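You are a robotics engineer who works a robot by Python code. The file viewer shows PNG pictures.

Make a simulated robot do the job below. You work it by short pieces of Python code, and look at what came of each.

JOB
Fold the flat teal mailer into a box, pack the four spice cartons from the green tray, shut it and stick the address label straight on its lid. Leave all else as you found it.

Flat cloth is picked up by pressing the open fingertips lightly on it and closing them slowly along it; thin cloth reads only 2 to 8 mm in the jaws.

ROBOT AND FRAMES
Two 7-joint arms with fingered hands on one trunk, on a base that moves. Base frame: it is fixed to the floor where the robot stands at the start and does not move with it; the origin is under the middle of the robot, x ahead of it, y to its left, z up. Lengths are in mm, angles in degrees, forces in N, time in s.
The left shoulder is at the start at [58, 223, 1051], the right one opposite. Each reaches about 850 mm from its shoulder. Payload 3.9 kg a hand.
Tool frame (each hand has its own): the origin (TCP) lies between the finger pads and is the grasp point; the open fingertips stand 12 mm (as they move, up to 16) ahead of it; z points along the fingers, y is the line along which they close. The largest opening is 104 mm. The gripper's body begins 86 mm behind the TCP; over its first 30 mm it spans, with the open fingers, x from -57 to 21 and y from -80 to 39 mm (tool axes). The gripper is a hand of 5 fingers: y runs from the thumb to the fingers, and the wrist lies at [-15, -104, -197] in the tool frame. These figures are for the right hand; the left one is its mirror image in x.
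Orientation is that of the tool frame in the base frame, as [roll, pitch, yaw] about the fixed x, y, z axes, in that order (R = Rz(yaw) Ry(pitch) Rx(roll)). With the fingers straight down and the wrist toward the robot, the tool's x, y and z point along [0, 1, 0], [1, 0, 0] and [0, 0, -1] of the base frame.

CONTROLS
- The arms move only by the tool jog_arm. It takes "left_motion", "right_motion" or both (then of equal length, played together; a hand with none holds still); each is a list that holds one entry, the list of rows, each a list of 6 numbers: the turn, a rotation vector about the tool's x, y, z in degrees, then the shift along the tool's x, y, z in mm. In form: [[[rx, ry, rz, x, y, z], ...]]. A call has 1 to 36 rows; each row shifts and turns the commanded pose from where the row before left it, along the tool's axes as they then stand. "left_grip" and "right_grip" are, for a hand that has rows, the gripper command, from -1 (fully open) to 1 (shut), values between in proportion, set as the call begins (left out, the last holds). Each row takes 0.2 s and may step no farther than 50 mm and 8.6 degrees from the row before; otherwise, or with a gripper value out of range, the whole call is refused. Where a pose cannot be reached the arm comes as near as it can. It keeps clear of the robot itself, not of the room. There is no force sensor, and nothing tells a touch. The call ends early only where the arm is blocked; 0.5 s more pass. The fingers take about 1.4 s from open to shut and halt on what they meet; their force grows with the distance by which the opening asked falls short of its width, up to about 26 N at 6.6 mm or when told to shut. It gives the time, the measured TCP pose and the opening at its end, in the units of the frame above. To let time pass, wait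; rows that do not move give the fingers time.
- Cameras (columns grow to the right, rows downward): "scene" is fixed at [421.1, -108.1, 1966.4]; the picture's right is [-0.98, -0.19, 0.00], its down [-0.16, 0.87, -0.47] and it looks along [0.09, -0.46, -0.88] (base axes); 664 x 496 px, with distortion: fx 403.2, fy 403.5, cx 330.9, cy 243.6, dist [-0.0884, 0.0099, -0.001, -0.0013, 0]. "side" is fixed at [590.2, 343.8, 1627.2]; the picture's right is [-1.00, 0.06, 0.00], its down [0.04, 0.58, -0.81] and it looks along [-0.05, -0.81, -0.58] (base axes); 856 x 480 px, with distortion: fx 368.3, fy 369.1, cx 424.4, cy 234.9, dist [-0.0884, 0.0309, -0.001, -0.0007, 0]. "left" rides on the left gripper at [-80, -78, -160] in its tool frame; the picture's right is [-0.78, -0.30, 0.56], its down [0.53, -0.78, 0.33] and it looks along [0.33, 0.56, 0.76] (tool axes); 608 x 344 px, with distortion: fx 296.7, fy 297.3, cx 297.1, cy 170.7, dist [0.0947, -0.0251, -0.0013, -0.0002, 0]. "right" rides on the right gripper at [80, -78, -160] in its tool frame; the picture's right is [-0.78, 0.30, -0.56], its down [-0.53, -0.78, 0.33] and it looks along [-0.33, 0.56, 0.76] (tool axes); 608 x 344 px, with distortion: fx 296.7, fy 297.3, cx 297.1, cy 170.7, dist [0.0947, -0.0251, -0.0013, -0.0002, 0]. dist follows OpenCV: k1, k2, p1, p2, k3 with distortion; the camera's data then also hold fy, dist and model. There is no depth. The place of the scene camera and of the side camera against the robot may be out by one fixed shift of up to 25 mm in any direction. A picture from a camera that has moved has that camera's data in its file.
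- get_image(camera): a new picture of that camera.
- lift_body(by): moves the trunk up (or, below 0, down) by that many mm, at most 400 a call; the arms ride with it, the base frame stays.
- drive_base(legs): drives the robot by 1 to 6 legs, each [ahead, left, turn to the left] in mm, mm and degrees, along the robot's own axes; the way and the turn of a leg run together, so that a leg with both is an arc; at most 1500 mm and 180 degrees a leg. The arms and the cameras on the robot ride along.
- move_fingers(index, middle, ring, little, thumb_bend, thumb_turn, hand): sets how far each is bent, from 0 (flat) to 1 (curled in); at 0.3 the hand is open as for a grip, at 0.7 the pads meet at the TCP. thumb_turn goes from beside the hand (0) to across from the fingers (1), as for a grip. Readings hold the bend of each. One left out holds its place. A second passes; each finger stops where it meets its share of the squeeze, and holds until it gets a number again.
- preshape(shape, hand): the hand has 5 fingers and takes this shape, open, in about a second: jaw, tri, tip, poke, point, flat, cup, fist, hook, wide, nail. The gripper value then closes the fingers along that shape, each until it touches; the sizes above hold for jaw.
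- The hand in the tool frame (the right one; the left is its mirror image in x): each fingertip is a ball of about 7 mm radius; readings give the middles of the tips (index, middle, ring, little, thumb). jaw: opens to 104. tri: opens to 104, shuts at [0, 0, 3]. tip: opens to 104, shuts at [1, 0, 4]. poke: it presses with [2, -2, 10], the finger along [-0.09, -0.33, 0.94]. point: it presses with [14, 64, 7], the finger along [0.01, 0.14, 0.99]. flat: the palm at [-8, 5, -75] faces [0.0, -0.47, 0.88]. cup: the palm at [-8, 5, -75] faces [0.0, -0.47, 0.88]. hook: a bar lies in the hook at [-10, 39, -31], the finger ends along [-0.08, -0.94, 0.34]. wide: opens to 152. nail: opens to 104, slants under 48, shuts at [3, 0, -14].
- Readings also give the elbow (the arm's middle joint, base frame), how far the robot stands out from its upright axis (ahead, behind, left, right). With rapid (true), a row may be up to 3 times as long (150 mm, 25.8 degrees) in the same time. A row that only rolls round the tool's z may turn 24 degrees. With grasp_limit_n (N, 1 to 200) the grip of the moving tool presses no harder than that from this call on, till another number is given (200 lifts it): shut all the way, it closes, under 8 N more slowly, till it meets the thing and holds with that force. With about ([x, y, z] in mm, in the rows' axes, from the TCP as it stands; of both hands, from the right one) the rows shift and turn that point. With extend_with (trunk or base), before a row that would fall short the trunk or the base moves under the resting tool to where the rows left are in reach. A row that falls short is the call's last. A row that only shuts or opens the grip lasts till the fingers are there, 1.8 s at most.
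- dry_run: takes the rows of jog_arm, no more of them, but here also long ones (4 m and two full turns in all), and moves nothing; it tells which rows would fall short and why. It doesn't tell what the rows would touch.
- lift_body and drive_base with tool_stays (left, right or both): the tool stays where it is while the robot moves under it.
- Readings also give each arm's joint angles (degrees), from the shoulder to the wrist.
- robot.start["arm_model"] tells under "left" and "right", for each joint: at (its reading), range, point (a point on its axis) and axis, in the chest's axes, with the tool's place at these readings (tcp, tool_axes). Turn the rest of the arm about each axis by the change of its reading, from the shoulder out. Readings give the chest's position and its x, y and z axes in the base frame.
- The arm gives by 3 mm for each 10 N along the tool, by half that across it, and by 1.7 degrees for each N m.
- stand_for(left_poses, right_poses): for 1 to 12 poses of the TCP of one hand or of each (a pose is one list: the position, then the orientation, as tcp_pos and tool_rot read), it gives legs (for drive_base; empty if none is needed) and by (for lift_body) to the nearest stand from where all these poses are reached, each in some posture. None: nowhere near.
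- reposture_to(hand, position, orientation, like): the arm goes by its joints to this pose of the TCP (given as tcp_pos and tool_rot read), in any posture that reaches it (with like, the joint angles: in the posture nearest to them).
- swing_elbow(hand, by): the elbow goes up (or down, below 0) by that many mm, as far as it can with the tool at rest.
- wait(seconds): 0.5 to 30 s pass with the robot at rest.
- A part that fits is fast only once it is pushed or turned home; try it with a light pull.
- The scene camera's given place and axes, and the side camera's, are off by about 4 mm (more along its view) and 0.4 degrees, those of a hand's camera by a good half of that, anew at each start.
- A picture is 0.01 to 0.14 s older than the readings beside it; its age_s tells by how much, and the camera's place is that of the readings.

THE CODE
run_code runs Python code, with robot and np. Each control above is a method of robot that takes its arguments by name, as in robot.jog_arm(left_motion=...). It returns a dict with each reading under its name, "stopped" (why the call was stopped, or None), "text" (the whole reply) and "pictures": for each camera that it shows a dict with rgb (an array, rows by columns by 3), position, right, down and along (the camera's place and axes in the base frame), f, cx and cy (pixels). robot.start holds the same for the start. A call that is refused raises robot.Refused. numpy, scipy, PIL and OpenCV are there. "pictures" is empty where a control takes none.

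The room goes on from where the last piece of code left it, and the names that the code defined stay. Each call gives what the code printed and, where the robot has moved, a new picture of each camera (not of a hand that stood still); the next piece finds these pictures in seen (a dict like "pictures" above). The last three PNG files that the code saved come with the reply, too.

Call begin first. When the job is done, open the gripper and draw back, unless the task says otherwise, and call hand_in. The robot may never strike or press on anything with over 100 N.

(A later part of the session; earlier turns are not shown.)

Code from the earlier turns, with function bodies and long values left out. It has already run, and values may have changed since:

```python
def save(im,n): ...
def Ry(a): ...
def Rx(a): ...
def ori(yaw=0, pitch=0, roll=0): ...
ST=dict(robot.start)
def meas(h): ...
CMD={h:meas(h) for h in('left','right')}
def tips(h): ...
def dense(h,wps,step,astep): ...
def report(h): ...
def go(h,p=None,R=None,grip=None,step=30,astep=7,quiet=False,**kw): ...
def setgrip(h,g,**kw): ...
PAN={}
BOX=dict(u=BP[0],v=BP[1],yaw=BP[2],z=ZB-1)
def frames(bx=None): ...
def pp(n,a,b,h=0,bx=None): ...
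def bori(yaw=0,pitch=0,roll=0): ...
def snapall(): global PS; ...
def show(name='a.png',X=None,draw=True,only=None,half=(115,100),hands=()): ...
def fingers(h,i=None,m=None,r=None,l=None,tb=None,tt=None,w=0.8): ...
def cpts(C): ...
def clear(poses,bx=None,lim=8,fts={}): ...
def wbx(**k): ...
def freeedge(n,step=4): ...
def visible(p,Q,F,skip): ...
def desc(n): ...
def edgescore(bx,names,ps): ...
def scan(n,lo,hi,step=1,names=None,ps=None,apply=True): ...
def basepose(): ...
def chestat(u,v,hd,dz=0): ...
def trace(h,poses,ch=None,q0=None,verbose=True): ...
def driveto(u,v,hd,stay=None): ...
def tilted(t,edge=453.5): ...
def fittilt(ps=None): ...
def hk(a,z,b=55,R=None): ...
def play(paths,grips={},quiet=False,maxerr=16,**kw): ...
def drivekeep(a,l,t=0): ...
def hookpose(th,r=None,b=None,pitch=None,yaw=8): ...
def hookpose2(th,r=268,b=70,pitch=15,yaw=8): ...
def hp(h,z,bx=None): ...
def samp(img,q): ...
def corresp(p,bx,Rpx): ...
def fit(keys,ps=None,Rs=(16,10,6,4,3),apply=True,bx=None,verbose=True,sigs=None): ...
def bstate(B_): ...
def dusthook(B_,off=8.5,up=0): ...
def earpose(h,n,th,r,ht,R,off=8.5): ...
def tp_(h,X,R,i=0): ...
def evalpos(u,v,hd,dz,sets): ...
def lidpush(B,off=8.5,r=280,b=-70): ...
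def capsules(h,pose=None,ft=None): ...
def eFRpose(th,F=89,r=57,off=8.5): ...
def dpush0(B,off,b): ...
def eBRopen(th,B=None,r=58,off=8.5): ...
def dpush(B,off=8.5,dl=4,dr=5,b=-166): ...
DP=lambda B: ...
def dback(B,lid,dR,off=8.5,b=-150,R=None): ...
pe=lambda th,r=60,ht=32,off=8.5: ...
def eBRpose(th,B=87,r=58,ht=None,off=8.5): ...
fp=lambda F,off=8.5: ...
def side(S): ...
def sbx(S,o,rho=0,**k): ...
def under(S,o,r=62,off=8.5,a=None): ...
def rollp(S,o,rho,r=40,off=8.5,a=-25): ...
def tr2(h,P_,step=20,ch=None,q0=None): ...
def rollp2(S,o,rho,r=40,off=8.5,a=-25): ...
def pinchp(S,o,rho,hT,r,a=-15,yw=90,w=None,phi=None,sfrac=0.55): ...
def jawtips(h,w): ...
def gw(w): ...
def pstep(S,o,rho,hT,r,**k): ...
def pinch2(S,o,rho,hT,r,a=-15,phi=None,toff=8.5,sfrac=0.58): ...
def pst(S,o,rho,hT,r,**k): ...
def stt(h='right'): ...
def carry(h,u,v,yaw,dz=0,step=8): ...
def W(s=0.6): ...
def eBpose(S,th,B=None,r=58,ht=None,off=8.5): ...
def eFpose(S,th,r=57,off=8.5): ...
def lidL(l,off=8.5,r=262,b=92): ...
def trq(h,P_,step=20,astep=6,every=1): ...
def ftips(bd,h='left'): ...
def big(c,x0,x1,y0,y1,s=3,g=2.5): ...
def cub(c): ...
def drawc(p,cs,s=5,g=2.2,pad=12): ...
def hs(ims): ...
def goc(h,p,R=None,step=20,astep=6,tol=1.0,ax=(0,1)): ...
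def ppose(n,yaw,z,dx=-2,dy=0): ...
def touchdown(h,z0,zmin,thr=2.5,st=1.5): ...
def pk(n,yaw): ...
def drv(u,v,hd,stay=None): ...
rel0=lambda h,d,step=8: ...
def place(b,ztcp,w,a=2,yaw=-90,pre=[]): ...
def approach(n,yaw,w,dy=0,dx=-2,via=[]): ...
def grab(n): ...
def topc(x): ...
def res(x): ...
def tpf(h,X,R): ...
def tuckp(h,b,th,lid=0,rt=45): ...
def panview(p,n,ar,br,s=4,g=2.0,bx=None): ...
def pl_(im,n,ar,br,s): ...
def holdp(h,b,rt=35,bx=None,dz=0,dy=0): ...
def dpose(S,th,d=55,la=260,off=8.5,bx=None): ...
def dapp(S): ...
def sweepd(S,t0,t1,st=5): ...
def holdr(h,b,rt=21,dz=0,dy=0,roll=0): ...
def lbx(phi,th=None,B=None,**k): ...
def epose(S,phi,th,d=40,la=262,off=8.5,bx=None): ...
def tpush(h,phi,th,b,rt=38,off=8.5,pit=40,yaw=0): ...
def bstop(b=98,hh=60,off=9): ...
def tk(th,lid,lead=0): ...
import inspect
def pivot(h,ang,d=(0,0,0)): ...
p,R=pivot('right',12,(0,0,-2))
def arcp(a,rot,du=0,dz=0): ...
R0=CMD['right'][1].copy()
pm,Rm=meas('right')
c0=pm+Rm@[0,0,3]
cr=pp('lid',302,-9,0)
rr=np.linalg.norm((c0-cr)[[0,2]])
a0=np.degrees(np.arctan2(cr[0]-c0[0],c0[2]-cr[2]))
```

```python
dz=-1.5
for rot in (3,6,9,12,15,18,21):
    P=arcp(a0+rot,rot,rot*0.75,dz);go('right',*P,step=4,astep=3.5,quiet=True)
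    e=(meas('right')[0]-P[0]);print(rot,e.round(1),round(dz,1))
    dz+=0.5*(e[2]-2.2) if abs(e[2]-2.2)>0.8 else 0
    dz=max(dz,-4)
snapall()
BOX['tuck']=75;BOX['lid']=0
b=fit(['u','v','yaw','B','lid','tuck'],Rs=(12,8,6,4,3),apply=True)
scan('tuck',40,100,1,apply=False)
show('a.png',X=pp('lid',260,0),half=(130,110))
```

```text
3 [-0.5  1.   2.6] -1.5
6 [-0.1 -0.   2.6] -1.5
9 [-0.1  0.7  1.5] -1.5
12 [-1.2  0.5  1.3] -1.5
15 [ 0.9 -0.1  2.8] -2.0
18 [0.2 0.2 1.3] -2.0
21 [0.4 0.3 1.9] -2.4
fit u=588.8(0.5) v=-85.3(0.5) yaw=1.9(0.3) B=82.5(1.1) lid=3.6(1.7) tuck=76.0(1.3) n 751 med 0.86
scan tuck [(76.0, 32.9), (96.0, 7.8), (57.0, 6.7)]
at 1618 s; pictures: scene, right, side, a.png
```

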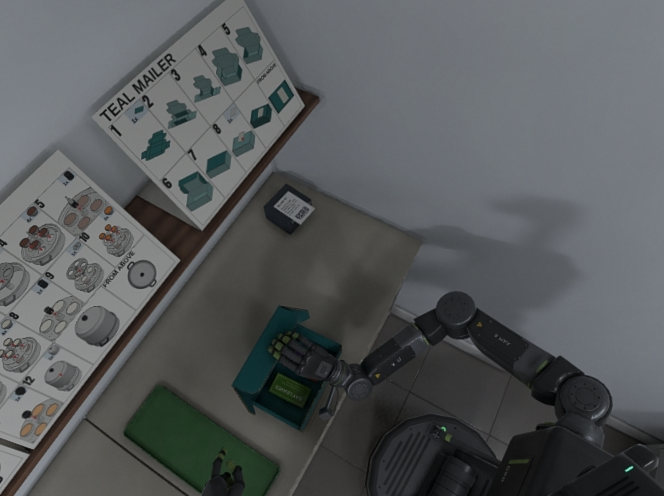

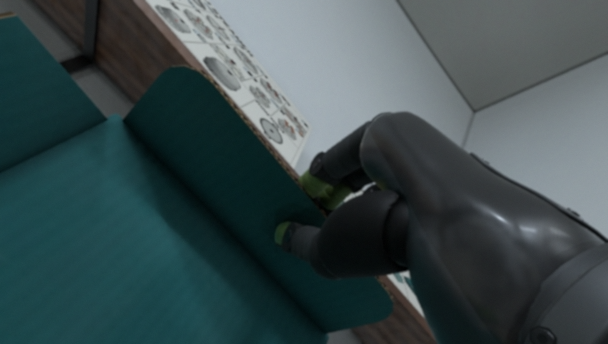

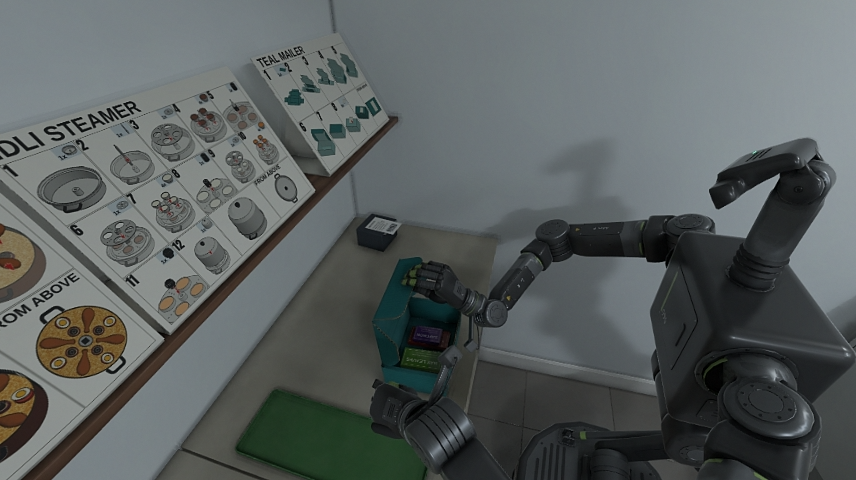

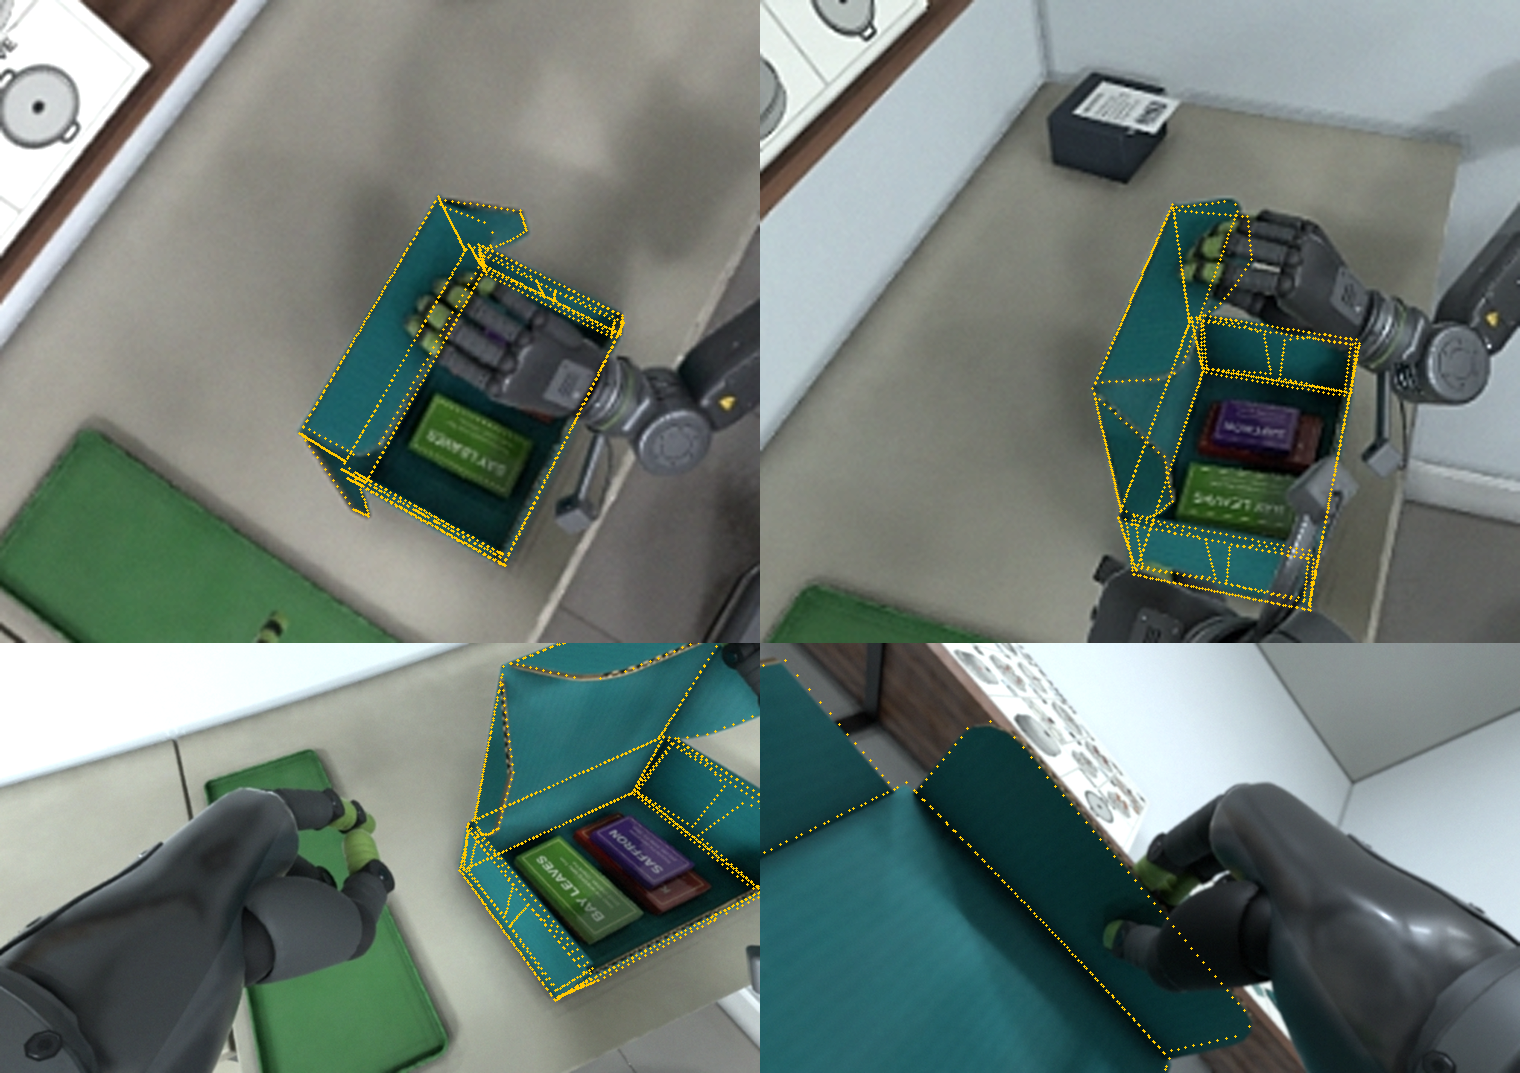

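```python
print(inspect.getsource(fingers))
rel0('right',[-3,0,1],step=3)
fingers('right',thumb_bend=0.42)
report('right');print(ST['right_fingertips'],ST['right_bend']);print(tips('right'))
snapall()
b=fit(['u','v','yaw','B','lid','tuck'],Rs=(12,8,6,4,3),apply=True)
scan('tuck',40,100,1,apply=False)
show('a.png',X=pp('lid',260,0),half=(130,110))
```

```text
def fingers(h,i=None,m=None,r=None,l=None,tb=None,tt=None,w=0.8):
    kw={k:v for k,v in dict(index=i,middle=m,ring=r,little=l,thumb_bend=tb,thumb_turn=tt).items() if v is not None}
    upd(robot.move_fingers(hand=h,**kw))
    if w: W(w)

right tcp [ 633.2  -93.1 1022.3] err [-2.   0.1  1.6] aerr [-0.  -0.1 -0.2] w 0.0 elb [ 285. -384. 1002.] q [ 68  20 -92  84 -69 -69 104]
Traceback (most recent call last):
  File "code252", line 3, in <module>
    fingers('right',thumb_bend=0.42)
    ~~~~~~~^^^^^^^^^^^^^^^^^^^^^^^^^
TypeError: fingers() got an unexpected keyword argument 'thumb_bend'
at 1619 s; pictures: scene, right, side
```

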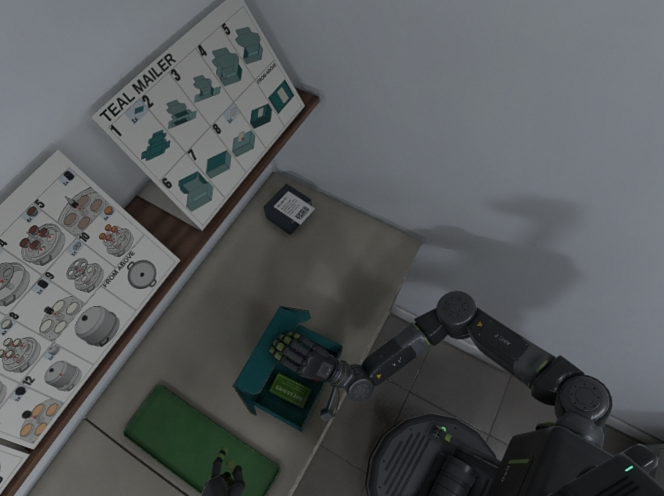

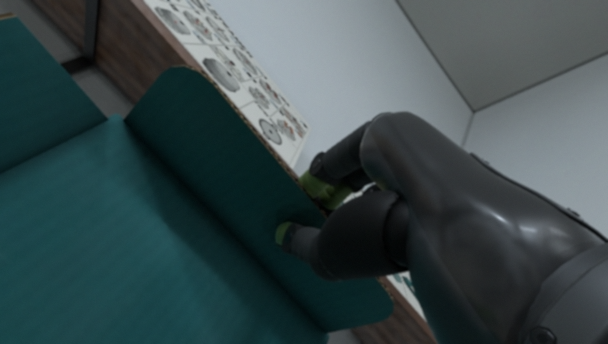

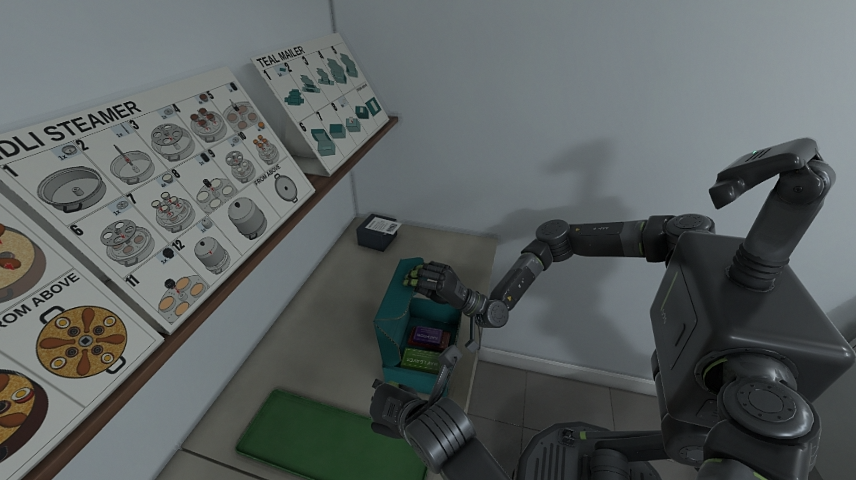

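```python
print(ST['right_bend'])
fingers('right',tb=0.42)
report('right');print(ST['right_fingertips'],ST['right_bend']);print(tips('right'))
snapall()
b=fit(['u','v','yaw','B','lid','tuck'],Rs=(12,8,6,4,3),apply=True)
scan('tuck',40,100,1,apply=False)
show('a.png',X=pp('lid',260,0),half=(130,110))
```

```text
[0.68, 0.7, 0.71, 0.72, 0.7, 1.0]
right tcp [ 635.   -93.2 1020.6] err [-0.2 -0.  -0.1] aerr [ 0.1  0.1 -0.2] w 40.5 elb [ 285. -384. 1002.] q [ 68  20 -92  84 -68 -69 104]
[[7.2, 9.8, 4.6], [-11.1, 5.5, 3.4], [-28.6, 1.3, 0.7], [-42.7, 4.0, -12.8], [-4.1, -44.6, 3.6]] [0.66, 0.7, 0.71, 0.72, 0.44, 1.0]
[[ 640.1  -83.8 1028. ]
 [ 638.2 -102.5 1028.9]
 [ 634.8 -120.4 1029.7]
 [ 620.9 -132.7 1036.4]
 [ 637.3 -109.6  978.8]]
fit u=591.8(0.7) v=-84.8(0.5) yaw=2.0(0.3) B=87.5(1.3) lid=3.8(1.9) tuck=68.0(1.8) n 704 med 0.86
scan tuck [(67.0, 27.4), (58.0, 15.1), (49.0, 11.7)]
at 1621 s; pictures: scene, right, side, a.png
```

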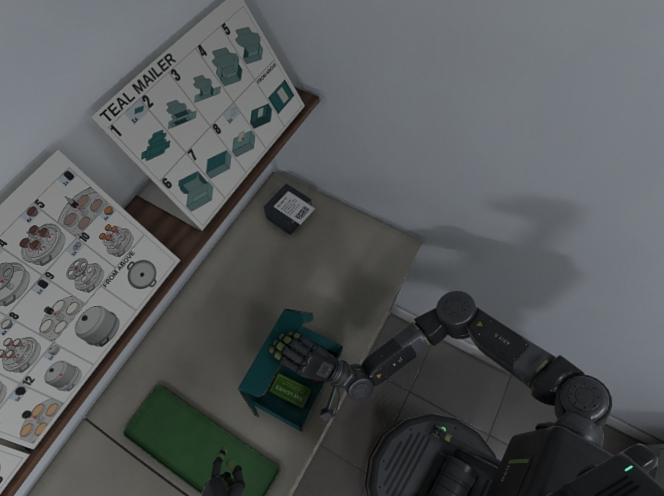

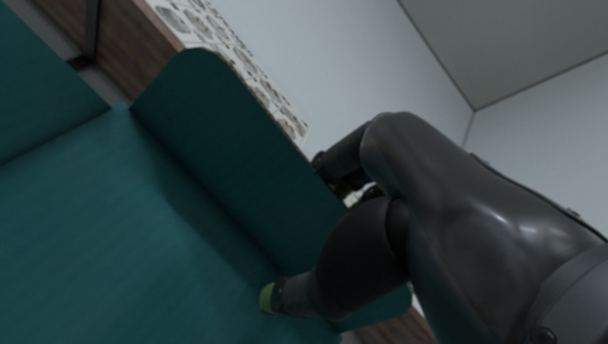

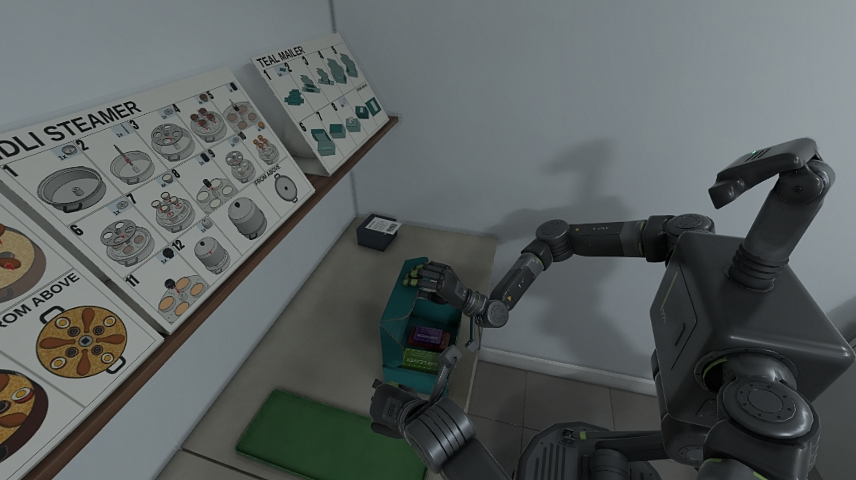

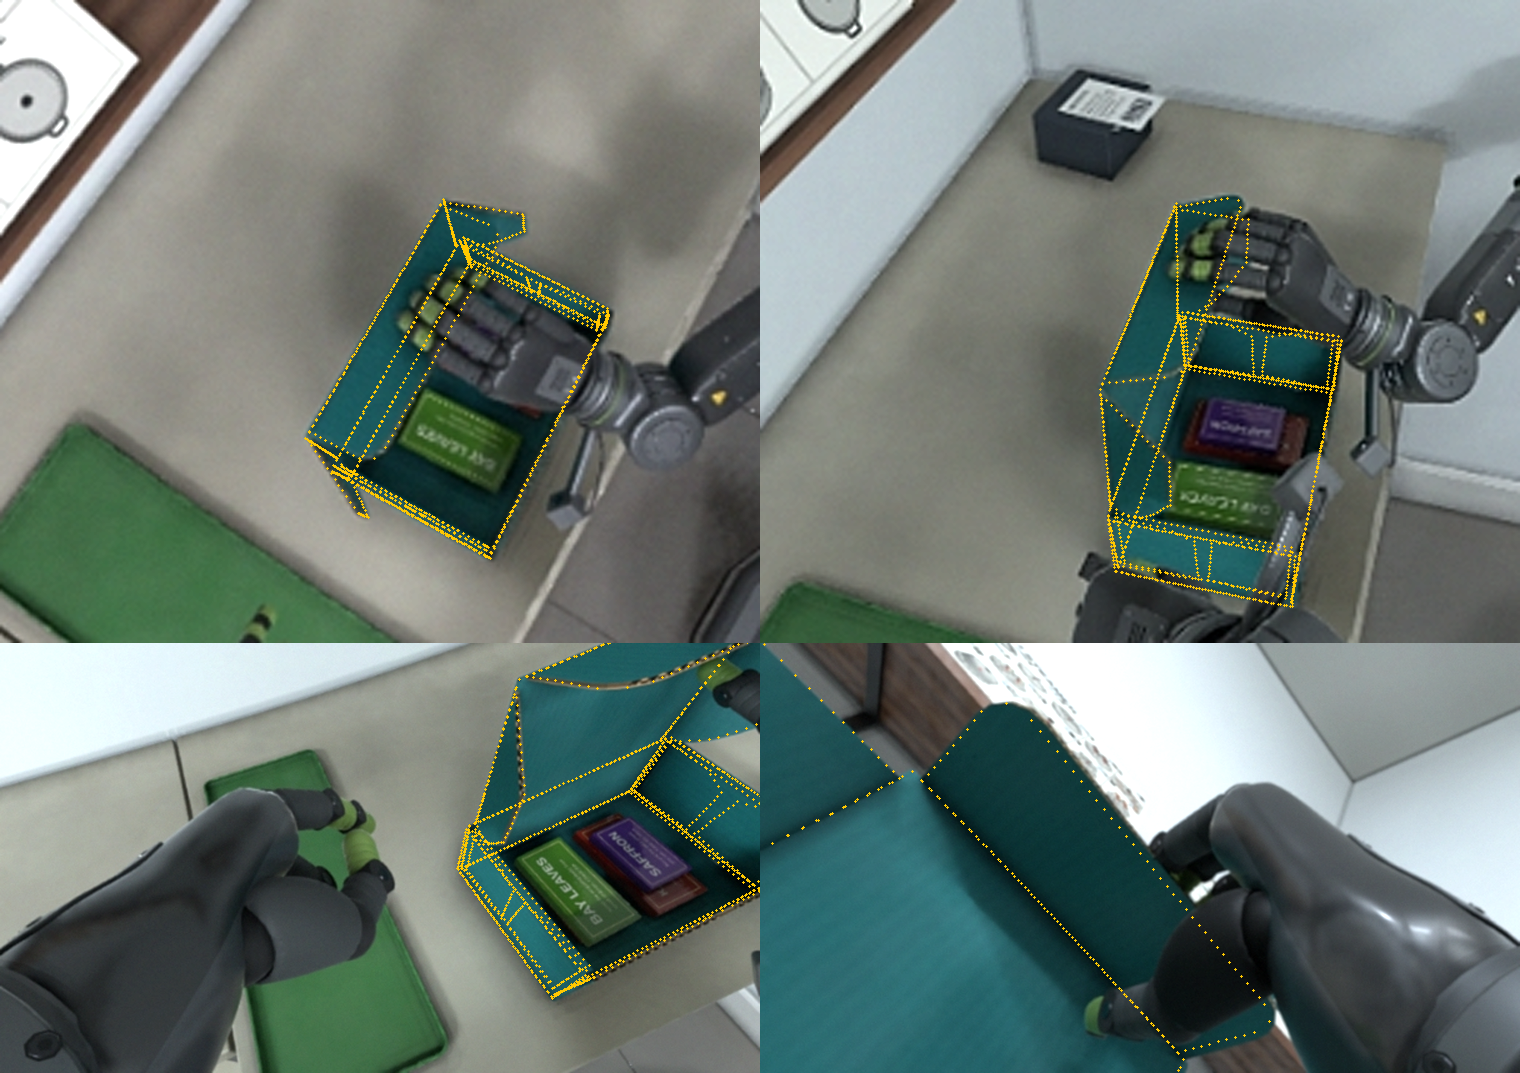

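```python
ft=np.array(ST['right_fingertips']);fm=(ft[0]+ft[1])/2
R0=CMD['right'][1].copy();X0=CMD['right'][0]+R0@fm;cr=pp('lid',302,-9,0);print(X0,cr)
a0=BOX['tuck']+BOX['lid']+BOX['B']-90
dd=X0-cr;r_=-dd[0]*np.sin(np.radians(a0))+dd[2]*np.cos(np.radians(a0));n_=dd[0]*np.cos(np.radians(a0))+dd[2]*np.sin(np.radians(a0));print(a0,r_,n_)
def fpush(a,rot,du):
    s,c=np.sin(np.radians(a)),np.cos(np.radians(a))
    X=np.array([cr[0]+du-r_*s+n_*c,X0[1],cr[2]+r_*c+n_*s]);R=Ry(-rot)@R0
    return X-R@fm,R
for a,rot,du in[(80,-5,2),(90,-10,3),(100,-12,4)]:
    P=fpush(a,rot,du);print(a,P[0],tr2('right',[P]),clear({'right':P},wbx(tuck=a,lid=2.5),lim=25))
for a,rot,du in[(75,-3,1),(80,-5,2),(85,-8,2),(90,-10,3)]:
    P=fpush(a,rot,du);go('right',*P,step=3,astep=3,quiet=True);e=meas('right')[0]-P[0];print(a,e.round(1))
    if e[2]>3: break
snapall()
BOX['tuck']=a
b=fit(['u','v','yaw','B','lid','tuck'],Rs=(12,8,6,4,3),apply=True)
scan('tuck',40,120,1,apply=False)
show('a.png',X=pp('lid',260,0),half=(130,110))
```

```text
[ 639.3  -93.1 1028.5] [ 668.   -91.1 1009.8]
69.30000000000001 33.4898789242696 7.36949883251944
80 [ 633.5  -93.2 1015.4] end [ 54.  19. -71.  88. -74. -53.  94.] minm 42 maxdq 21 err 0 elbv -374..-374 r.f0-lid:24 r.f0-tuck:-2 r.f3-tuck:3 r.f2-tuck:-1 r.f1-tuck:-2
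90 [ 632.1  -93.2 1010.2] end [ 49.  18. -63.  91. -69. -47.  85.] minm 40 maxdq 21 err 0 elbv -374..-367 r.f0-lid:23 r.f3-tuck:8 r.f2-tuck:0 r.f0-tuck:-2 r.f1-tuck:-1 r.th-tuck:24
100 [ 632.1  -93.2 1004.4] end [ 49.  18. -62.  92. -66. -47.  83.] minm 41 maxdq 21 err 0 elbv -374..-367 r.f0-lid:23 r.f3-tuck:12 r.f2-tuck:0 r.f0-tuck:-3 r.f1-tuck:-1 r.th-tuck:18
75 [-0.8  0.5  1. ]
80 [-1.9  0.3  1.5]
85 [-0.6 -0.2  2.2]
90 [-0.5  0.2  2.6]
fit u=591.4(0.5) v=-85.1(0.5) yaw=1.8(0.3) B=87.2(1.2) lid=5.6(1.9) tuck=73.2(1.8) n 752 med 0.91
scan tuck [(73.0, 29.5), (109.0, 13.6), (103.0, 12.9)]
at 1624 s; pictures: scene, right, side, a.png
```

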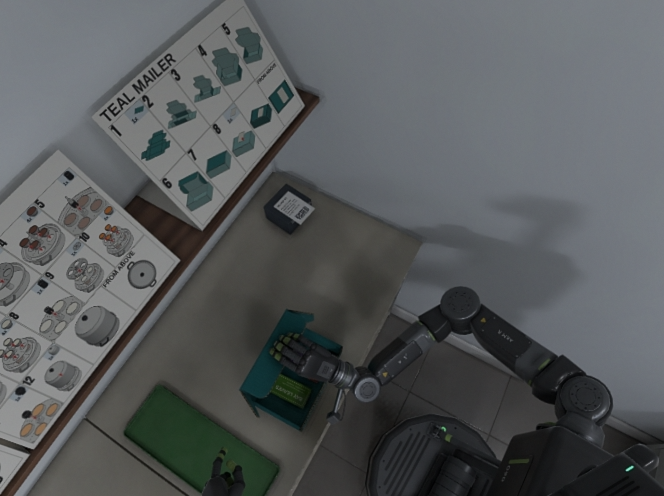

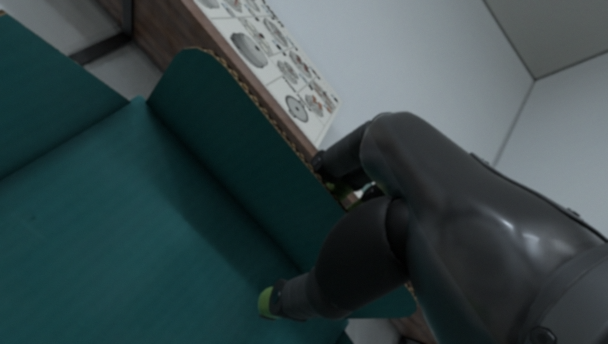

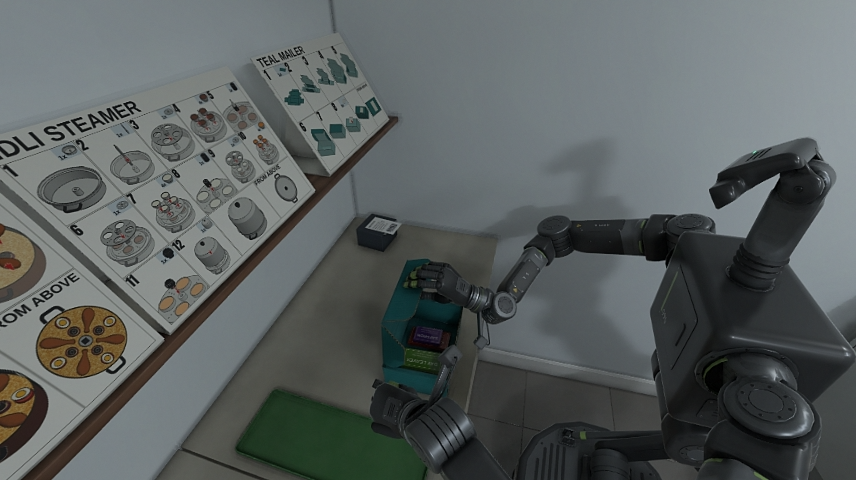

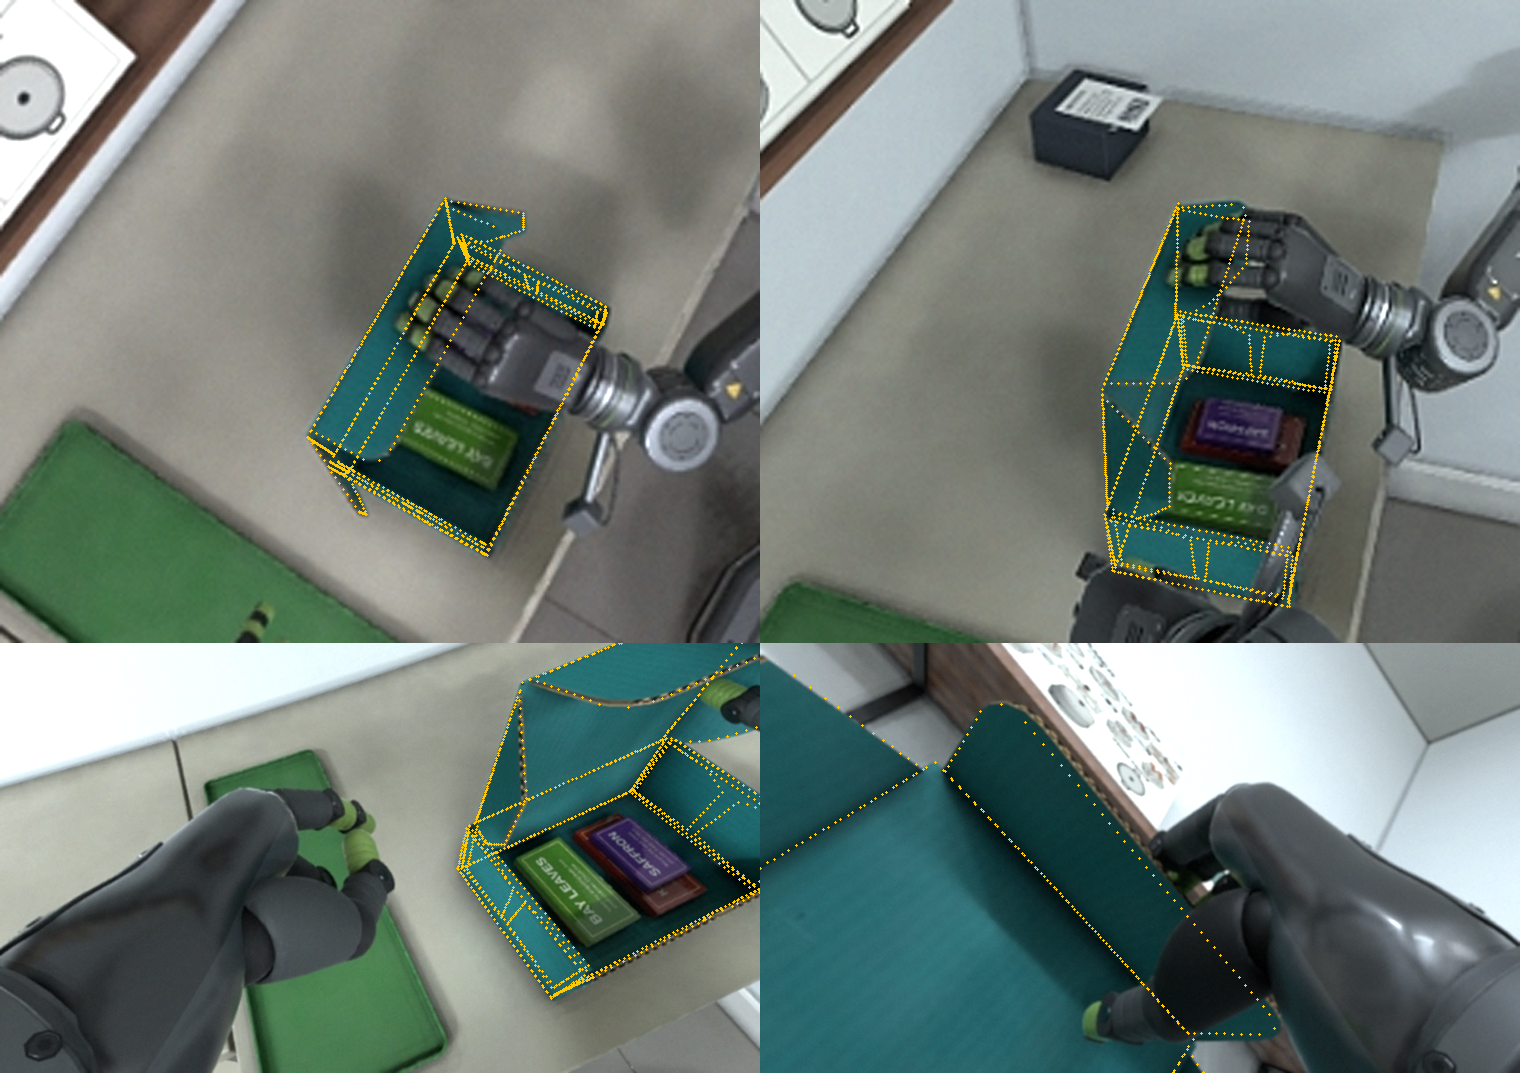

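```python
print(ST['right_fingertips'],ST['right_bend']);print(tips('right'));print(pp('lid',302,-9,0))
R_,t_=frames()['tuck'];print(((tips('right')-t_)@R_).round(1))
print(PAN['tuck']['poly'].round(0).tolist());print(PAN['dL']['poly'].round(0).tolist())
save(np.vstack([np.hstack([big('left',380,608,0,170,4,2.0),big('right',0,228,0,170,4,2.2)]),np.hstack([big('side',360,474,240,325,8,1.9),big('scene',225,339,300,385,8,2.2)])]),'a.png')
```

```text
[[6.9, 12.7, 5.4], [-11.7, 8.8, 5.1], [-29.2, 4.1, 1.9], [-42.7, 4.0, -12.8], [-3.8, -45.9, 3.8]] [0.63, 0.68, 0.7, 0.72, 0.35, 1.0]
[[ 639.1  -83.  1021.9]
 [ 638.4 -102.  1023.5]
 [ 634.6 -120.  1024.5]
 [ 620.3 -132.4 1030.7]
 [ 627.2 -109.5  969.9]]
[ 664.1  -91.8 1009.6]
[[328.9   0.6  -6. ]
 [330.6 -18.3  -7.1]
 [335.1 -36.2  -7.1]
 [350.8 -48.2  -9.6]
 [328.7 -25.5  47.6]]
[[302.0, -104.0, 0.0], [302.0, 104.0, 0.0], [354.0, 104.0, 0.0], [366.0, 99.0, 0.0], [370.0, 88.0, 0.0], [370.0, -88.0, 0.0], [366.0, -99.0, 0.0], [354.0, -104.0, 0.0]]
[[155.0, 110.0, 0.0], [159.0, 125.0, 0.0], [170.0, 143.0, 0.0], [190.0, 159.0, 0.0], [219.0, 177.0, 0.0], [272.0, 177.0, 0.0], [295.0, 110.0, 0.0]]
at 1624 s; pictures: a.png
```

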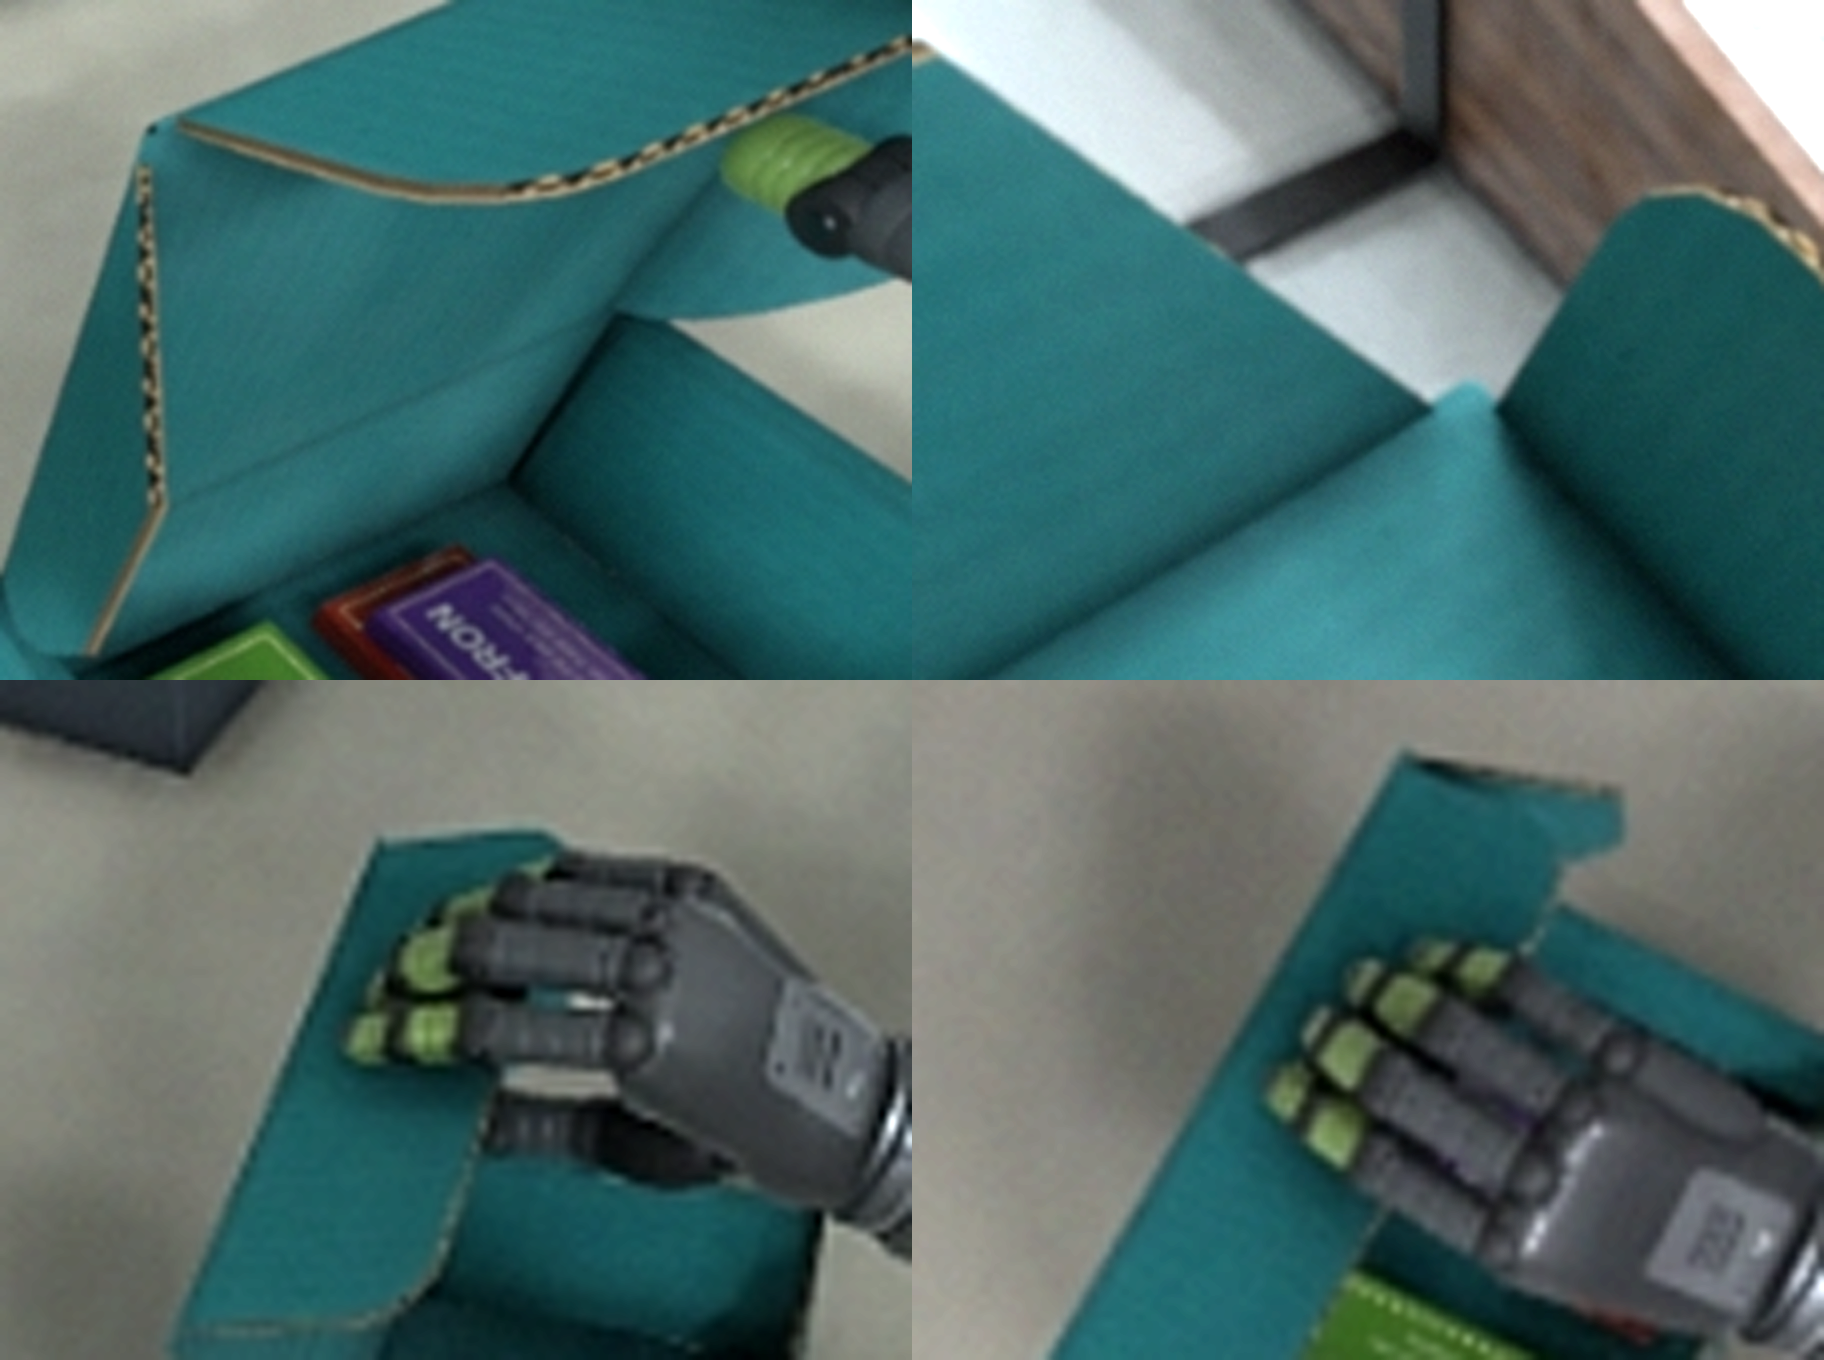

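```python
def tuckloc(h='right'):
    R_,t_=frames()['tuck'];return ((tips(h)-t_)@R_-[302,0,0]).round(1).tolist()
play({'right':[CMD['right']]},quiet=True,grasp_limit_n=200)
fingers('right',l=0.77)
report('right');print(ST['right_fingertips'],ST['right_bend'])
snapall()
b=fit(['u','v','yaw','B','lid','tuck'],Rs=(12,8,6,4,3),apply=True)
scan('tuck',40,120,1,apply=False);print(tuckloc())
show('a.png',X=pp('lid',260,0),half=(130,110))
```

```text
right tcp [ 631.2  -92.2 1009.8] err [-1.   1.  -0.4] aerr [-0.2 -0.2 -0. ] w 41.4 elb [ 282. -396. 1011.] q [ 69  22 -90  91 -56 -66  96]
[[7.3, 12.7, 4.7], [-11.1, 5.7, 4.2], [-28.0, 2.6, 1.2], [-39.2, -1.4, -18.5], [-4.2, -42.5, 2.9]] [0.64, 0.7, 0.71, 0.75, 0.52, 1.0]
fit u=591.6(0.6) v=-84.9(0.5) yaw=1.9(0.3) B=87.1(1.2) lid=9.0(1.8) tuck=70.5(1.8) n 749 med 0.94
scan tuck [(71.0, 30.1), (66.0, 20.1), (108.0, 14.5)]
[[19.3, 1.6, -5.6], [21.1, -18.0, -3.8], [25.3, -34.8, -5.3], [45.7, -45.3, -3.5], [20.4, -24.5, 44.5]]
at 1627 s; pictures: scene, right, side, a.png
```

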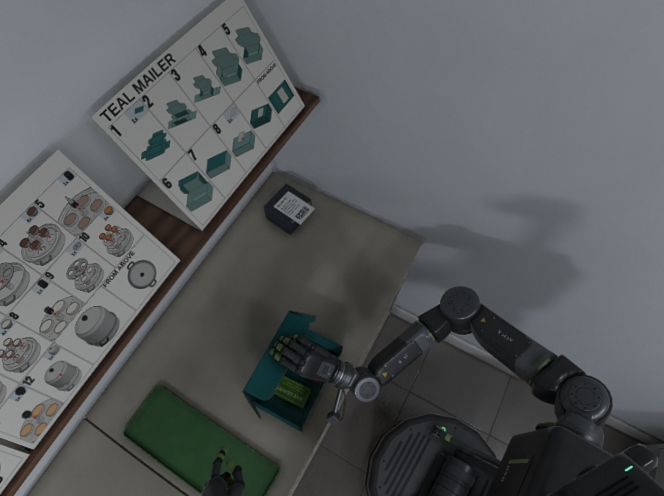

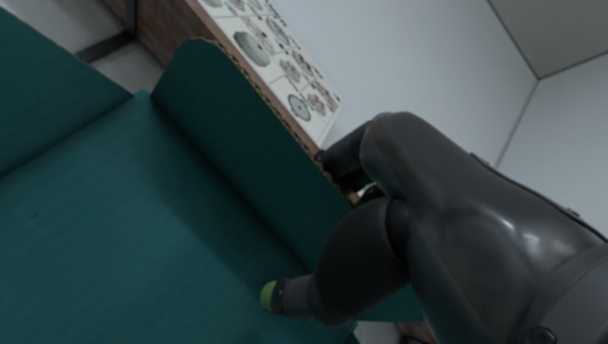

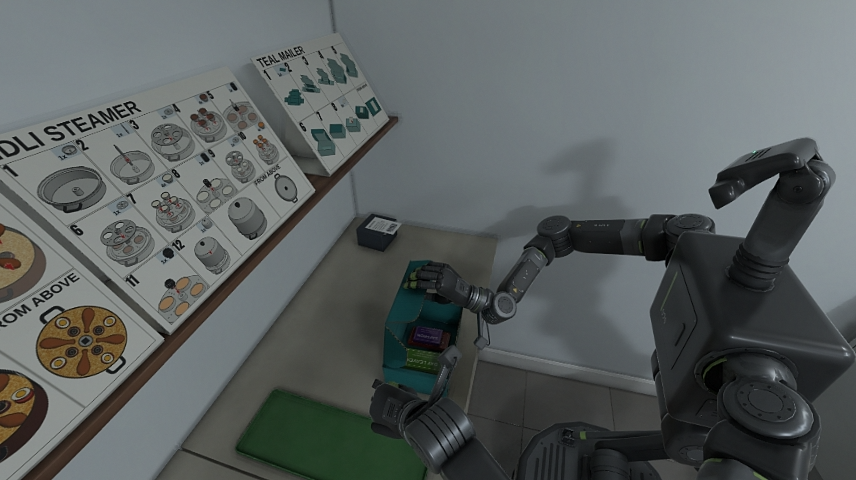

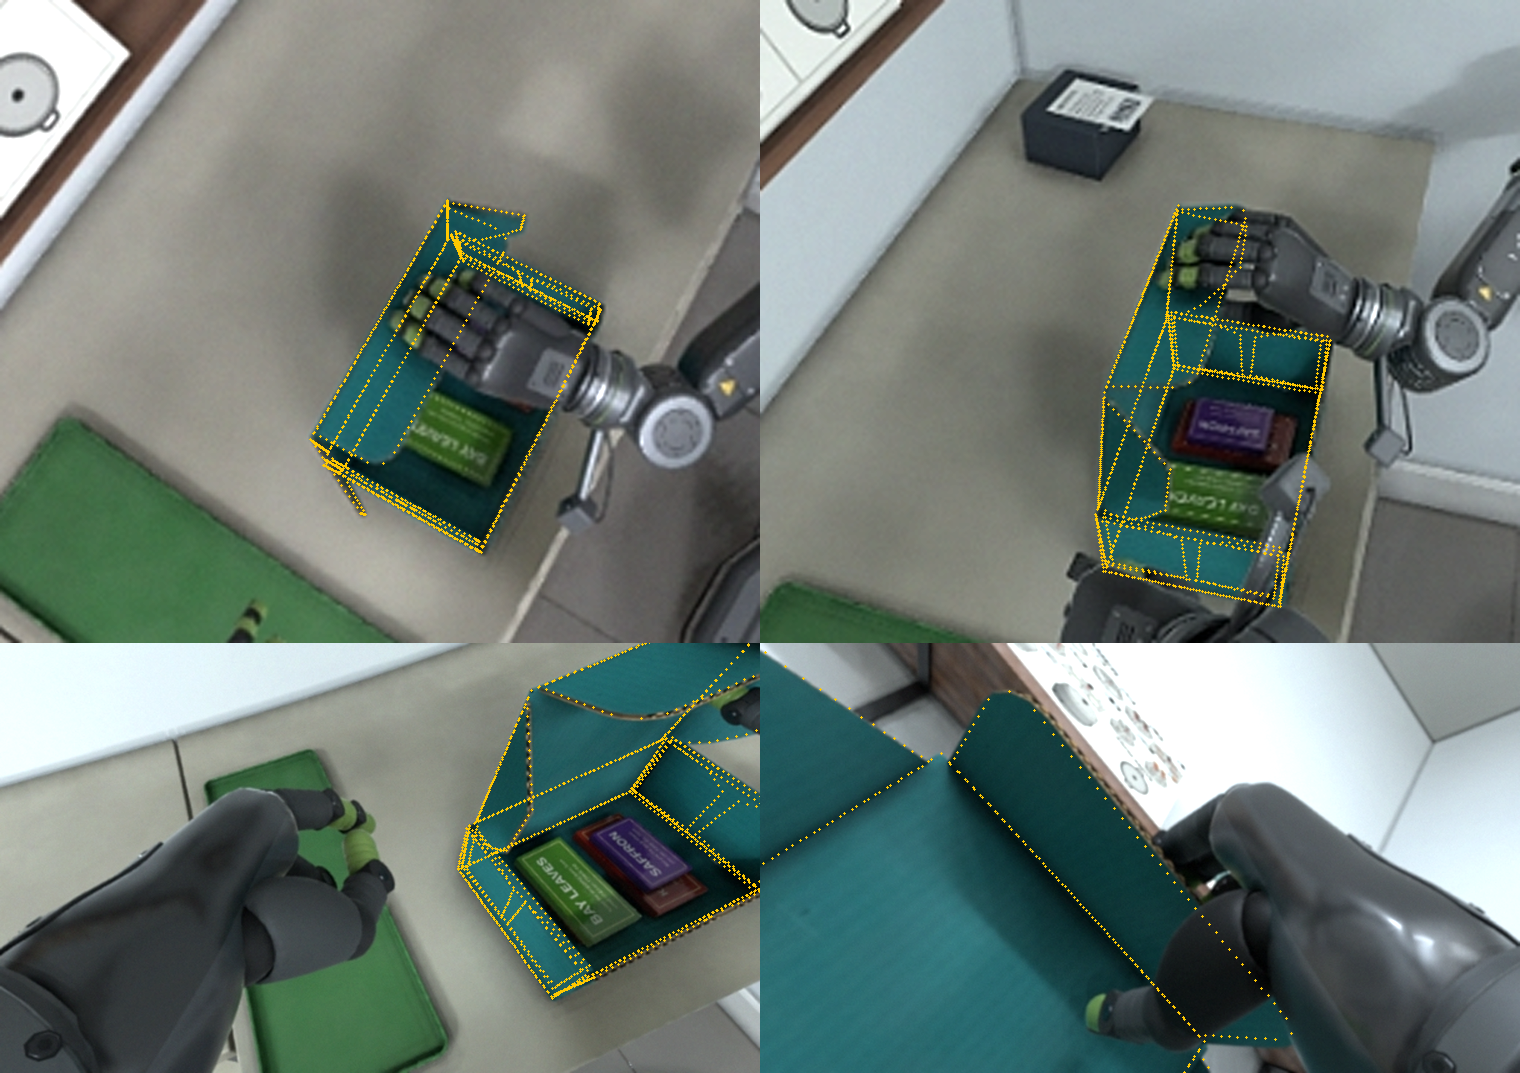

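```python
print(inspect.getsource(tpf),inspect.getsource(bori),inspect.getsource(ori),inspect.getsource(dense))
report('left')
for b_,yaw,pit,rol in[(55,-20,20,-35),(55,-30,25,-25),(65,-20,15,-40),(65,-40,25,-20),(65,-10,10,-45),(70,0,10,-50)]:
    o=[]
    for th,off in((70,35),(70,8.5),(105,8.5)):
        bx=wbx(tuck=th,lid=7);P=tpf('left',pp('tuck',302+56,b_,-off,bx),bori(yaw,pit,rol));o.append(P)
        print('  ',th,off,clear({'left':P,'right':None},bx,lim=12).replace('r.f0-tuck','').replace('r.f1-tuck','').replace('r.f2-tuck','').replace('r.f3-tuck',''))
    print(b_,yaw,pit,rol,o[0][0],tr2('left',o))
```

```text
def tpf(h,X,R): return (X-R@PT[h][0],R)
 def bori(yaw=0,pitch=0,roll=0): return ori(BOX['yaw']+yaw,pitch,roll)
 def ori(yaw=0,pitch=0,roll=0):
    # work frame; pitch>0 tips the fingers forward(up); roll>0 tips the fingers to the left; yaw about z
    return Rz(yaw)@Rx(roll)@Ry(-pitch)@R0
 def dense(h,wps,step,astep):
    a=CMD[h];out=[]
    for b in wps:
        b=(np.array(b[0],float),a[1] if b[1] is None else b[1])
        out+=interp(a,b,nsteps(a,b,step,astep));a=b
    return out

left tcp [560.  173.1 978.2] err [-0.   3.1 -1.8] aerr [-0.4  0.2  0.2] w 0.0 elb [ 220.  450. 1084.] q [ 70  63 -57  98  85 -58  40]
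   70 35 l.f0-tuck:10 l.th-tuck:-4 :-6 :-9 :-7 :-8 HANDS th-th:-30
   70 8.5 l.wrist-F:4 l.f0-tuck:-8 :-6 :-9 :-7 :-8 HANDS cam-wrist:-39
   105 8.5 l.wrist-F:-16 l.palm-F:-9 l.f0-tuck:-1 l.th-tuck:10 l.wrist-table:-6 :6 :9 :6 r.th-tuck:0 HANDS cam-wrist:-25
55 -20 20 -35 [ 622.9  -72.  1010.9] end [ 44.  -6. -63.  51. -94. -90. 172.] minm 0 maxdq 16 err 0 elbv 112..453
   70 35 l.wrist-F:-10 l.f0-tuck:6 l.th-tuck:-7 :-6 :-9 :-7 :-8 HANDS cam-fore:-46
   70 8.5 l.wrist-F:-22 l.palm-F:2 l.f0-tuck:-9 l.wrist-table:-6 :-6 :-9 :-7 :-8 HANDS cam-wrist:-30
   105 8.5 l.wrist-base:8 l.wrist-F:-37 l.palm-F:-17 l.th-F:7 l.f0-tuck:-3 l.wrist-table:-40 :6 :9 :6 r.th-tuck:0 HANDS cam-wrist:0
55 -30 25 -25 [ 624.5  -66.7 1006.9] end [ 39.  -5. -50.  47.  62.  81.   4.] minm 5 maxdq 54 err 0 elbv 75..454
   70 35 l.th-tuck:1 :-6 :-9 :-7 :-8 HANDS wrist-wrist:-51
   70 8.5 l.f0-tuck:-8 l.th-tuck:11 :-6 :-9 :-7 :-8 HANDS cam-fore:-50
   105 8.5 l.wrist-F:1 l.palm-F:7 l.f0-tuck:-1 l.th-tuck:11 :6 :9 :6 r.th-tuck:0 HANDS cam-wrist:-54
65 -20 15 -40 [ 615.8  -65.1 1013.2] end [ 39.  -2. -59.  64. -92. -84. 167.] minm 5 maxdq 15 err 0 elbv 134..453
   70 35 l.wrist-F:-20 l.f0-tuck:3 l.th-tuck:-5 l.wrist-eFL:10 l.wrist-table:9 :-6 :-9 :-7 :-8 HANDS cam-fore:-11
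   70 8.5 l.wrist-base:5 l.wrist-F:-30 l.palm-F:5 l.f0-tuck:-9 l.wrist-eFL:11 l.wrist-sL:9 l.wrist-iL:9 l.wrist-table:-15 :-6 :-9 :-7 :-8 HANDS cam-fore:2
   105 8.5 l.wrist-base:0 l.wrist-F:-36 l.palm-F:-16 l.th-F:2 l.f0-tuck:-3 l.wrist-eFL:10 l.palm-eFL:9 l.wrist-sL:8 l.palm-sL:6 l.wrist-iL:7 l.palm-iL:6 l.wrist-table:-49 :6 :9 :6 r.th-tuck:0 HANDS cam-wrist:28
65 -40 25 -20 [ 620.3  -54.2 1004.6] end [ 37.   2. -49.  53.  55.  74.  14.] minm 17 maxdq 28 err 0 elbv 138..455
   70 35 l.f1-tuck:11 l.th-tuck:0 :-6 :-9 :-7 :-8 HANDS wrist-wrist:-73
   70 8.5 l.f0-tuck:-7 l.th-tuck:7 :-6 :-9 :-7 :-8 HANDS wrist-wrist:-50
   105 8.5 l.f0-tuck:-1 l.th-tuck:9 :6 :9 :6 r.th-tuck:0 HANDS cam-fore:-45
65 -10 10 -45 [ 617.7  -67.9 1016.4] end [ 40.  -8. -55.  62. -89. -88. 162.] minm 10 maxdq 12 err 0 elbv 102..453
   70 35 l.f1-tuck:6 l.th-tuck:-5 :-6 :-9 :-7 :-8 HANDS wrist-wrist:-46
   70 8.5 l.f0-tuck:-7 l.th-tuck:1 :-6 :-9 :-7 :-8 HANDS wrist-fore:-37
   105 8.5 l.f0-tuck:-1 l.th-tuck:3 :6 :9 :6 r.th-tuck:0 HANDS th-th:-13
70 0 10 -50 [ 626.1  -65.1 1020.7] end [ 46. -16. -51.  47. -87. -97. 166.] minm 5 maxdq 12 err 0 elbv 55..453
at 1627 s; pictures: none, as the robot has not moved
```

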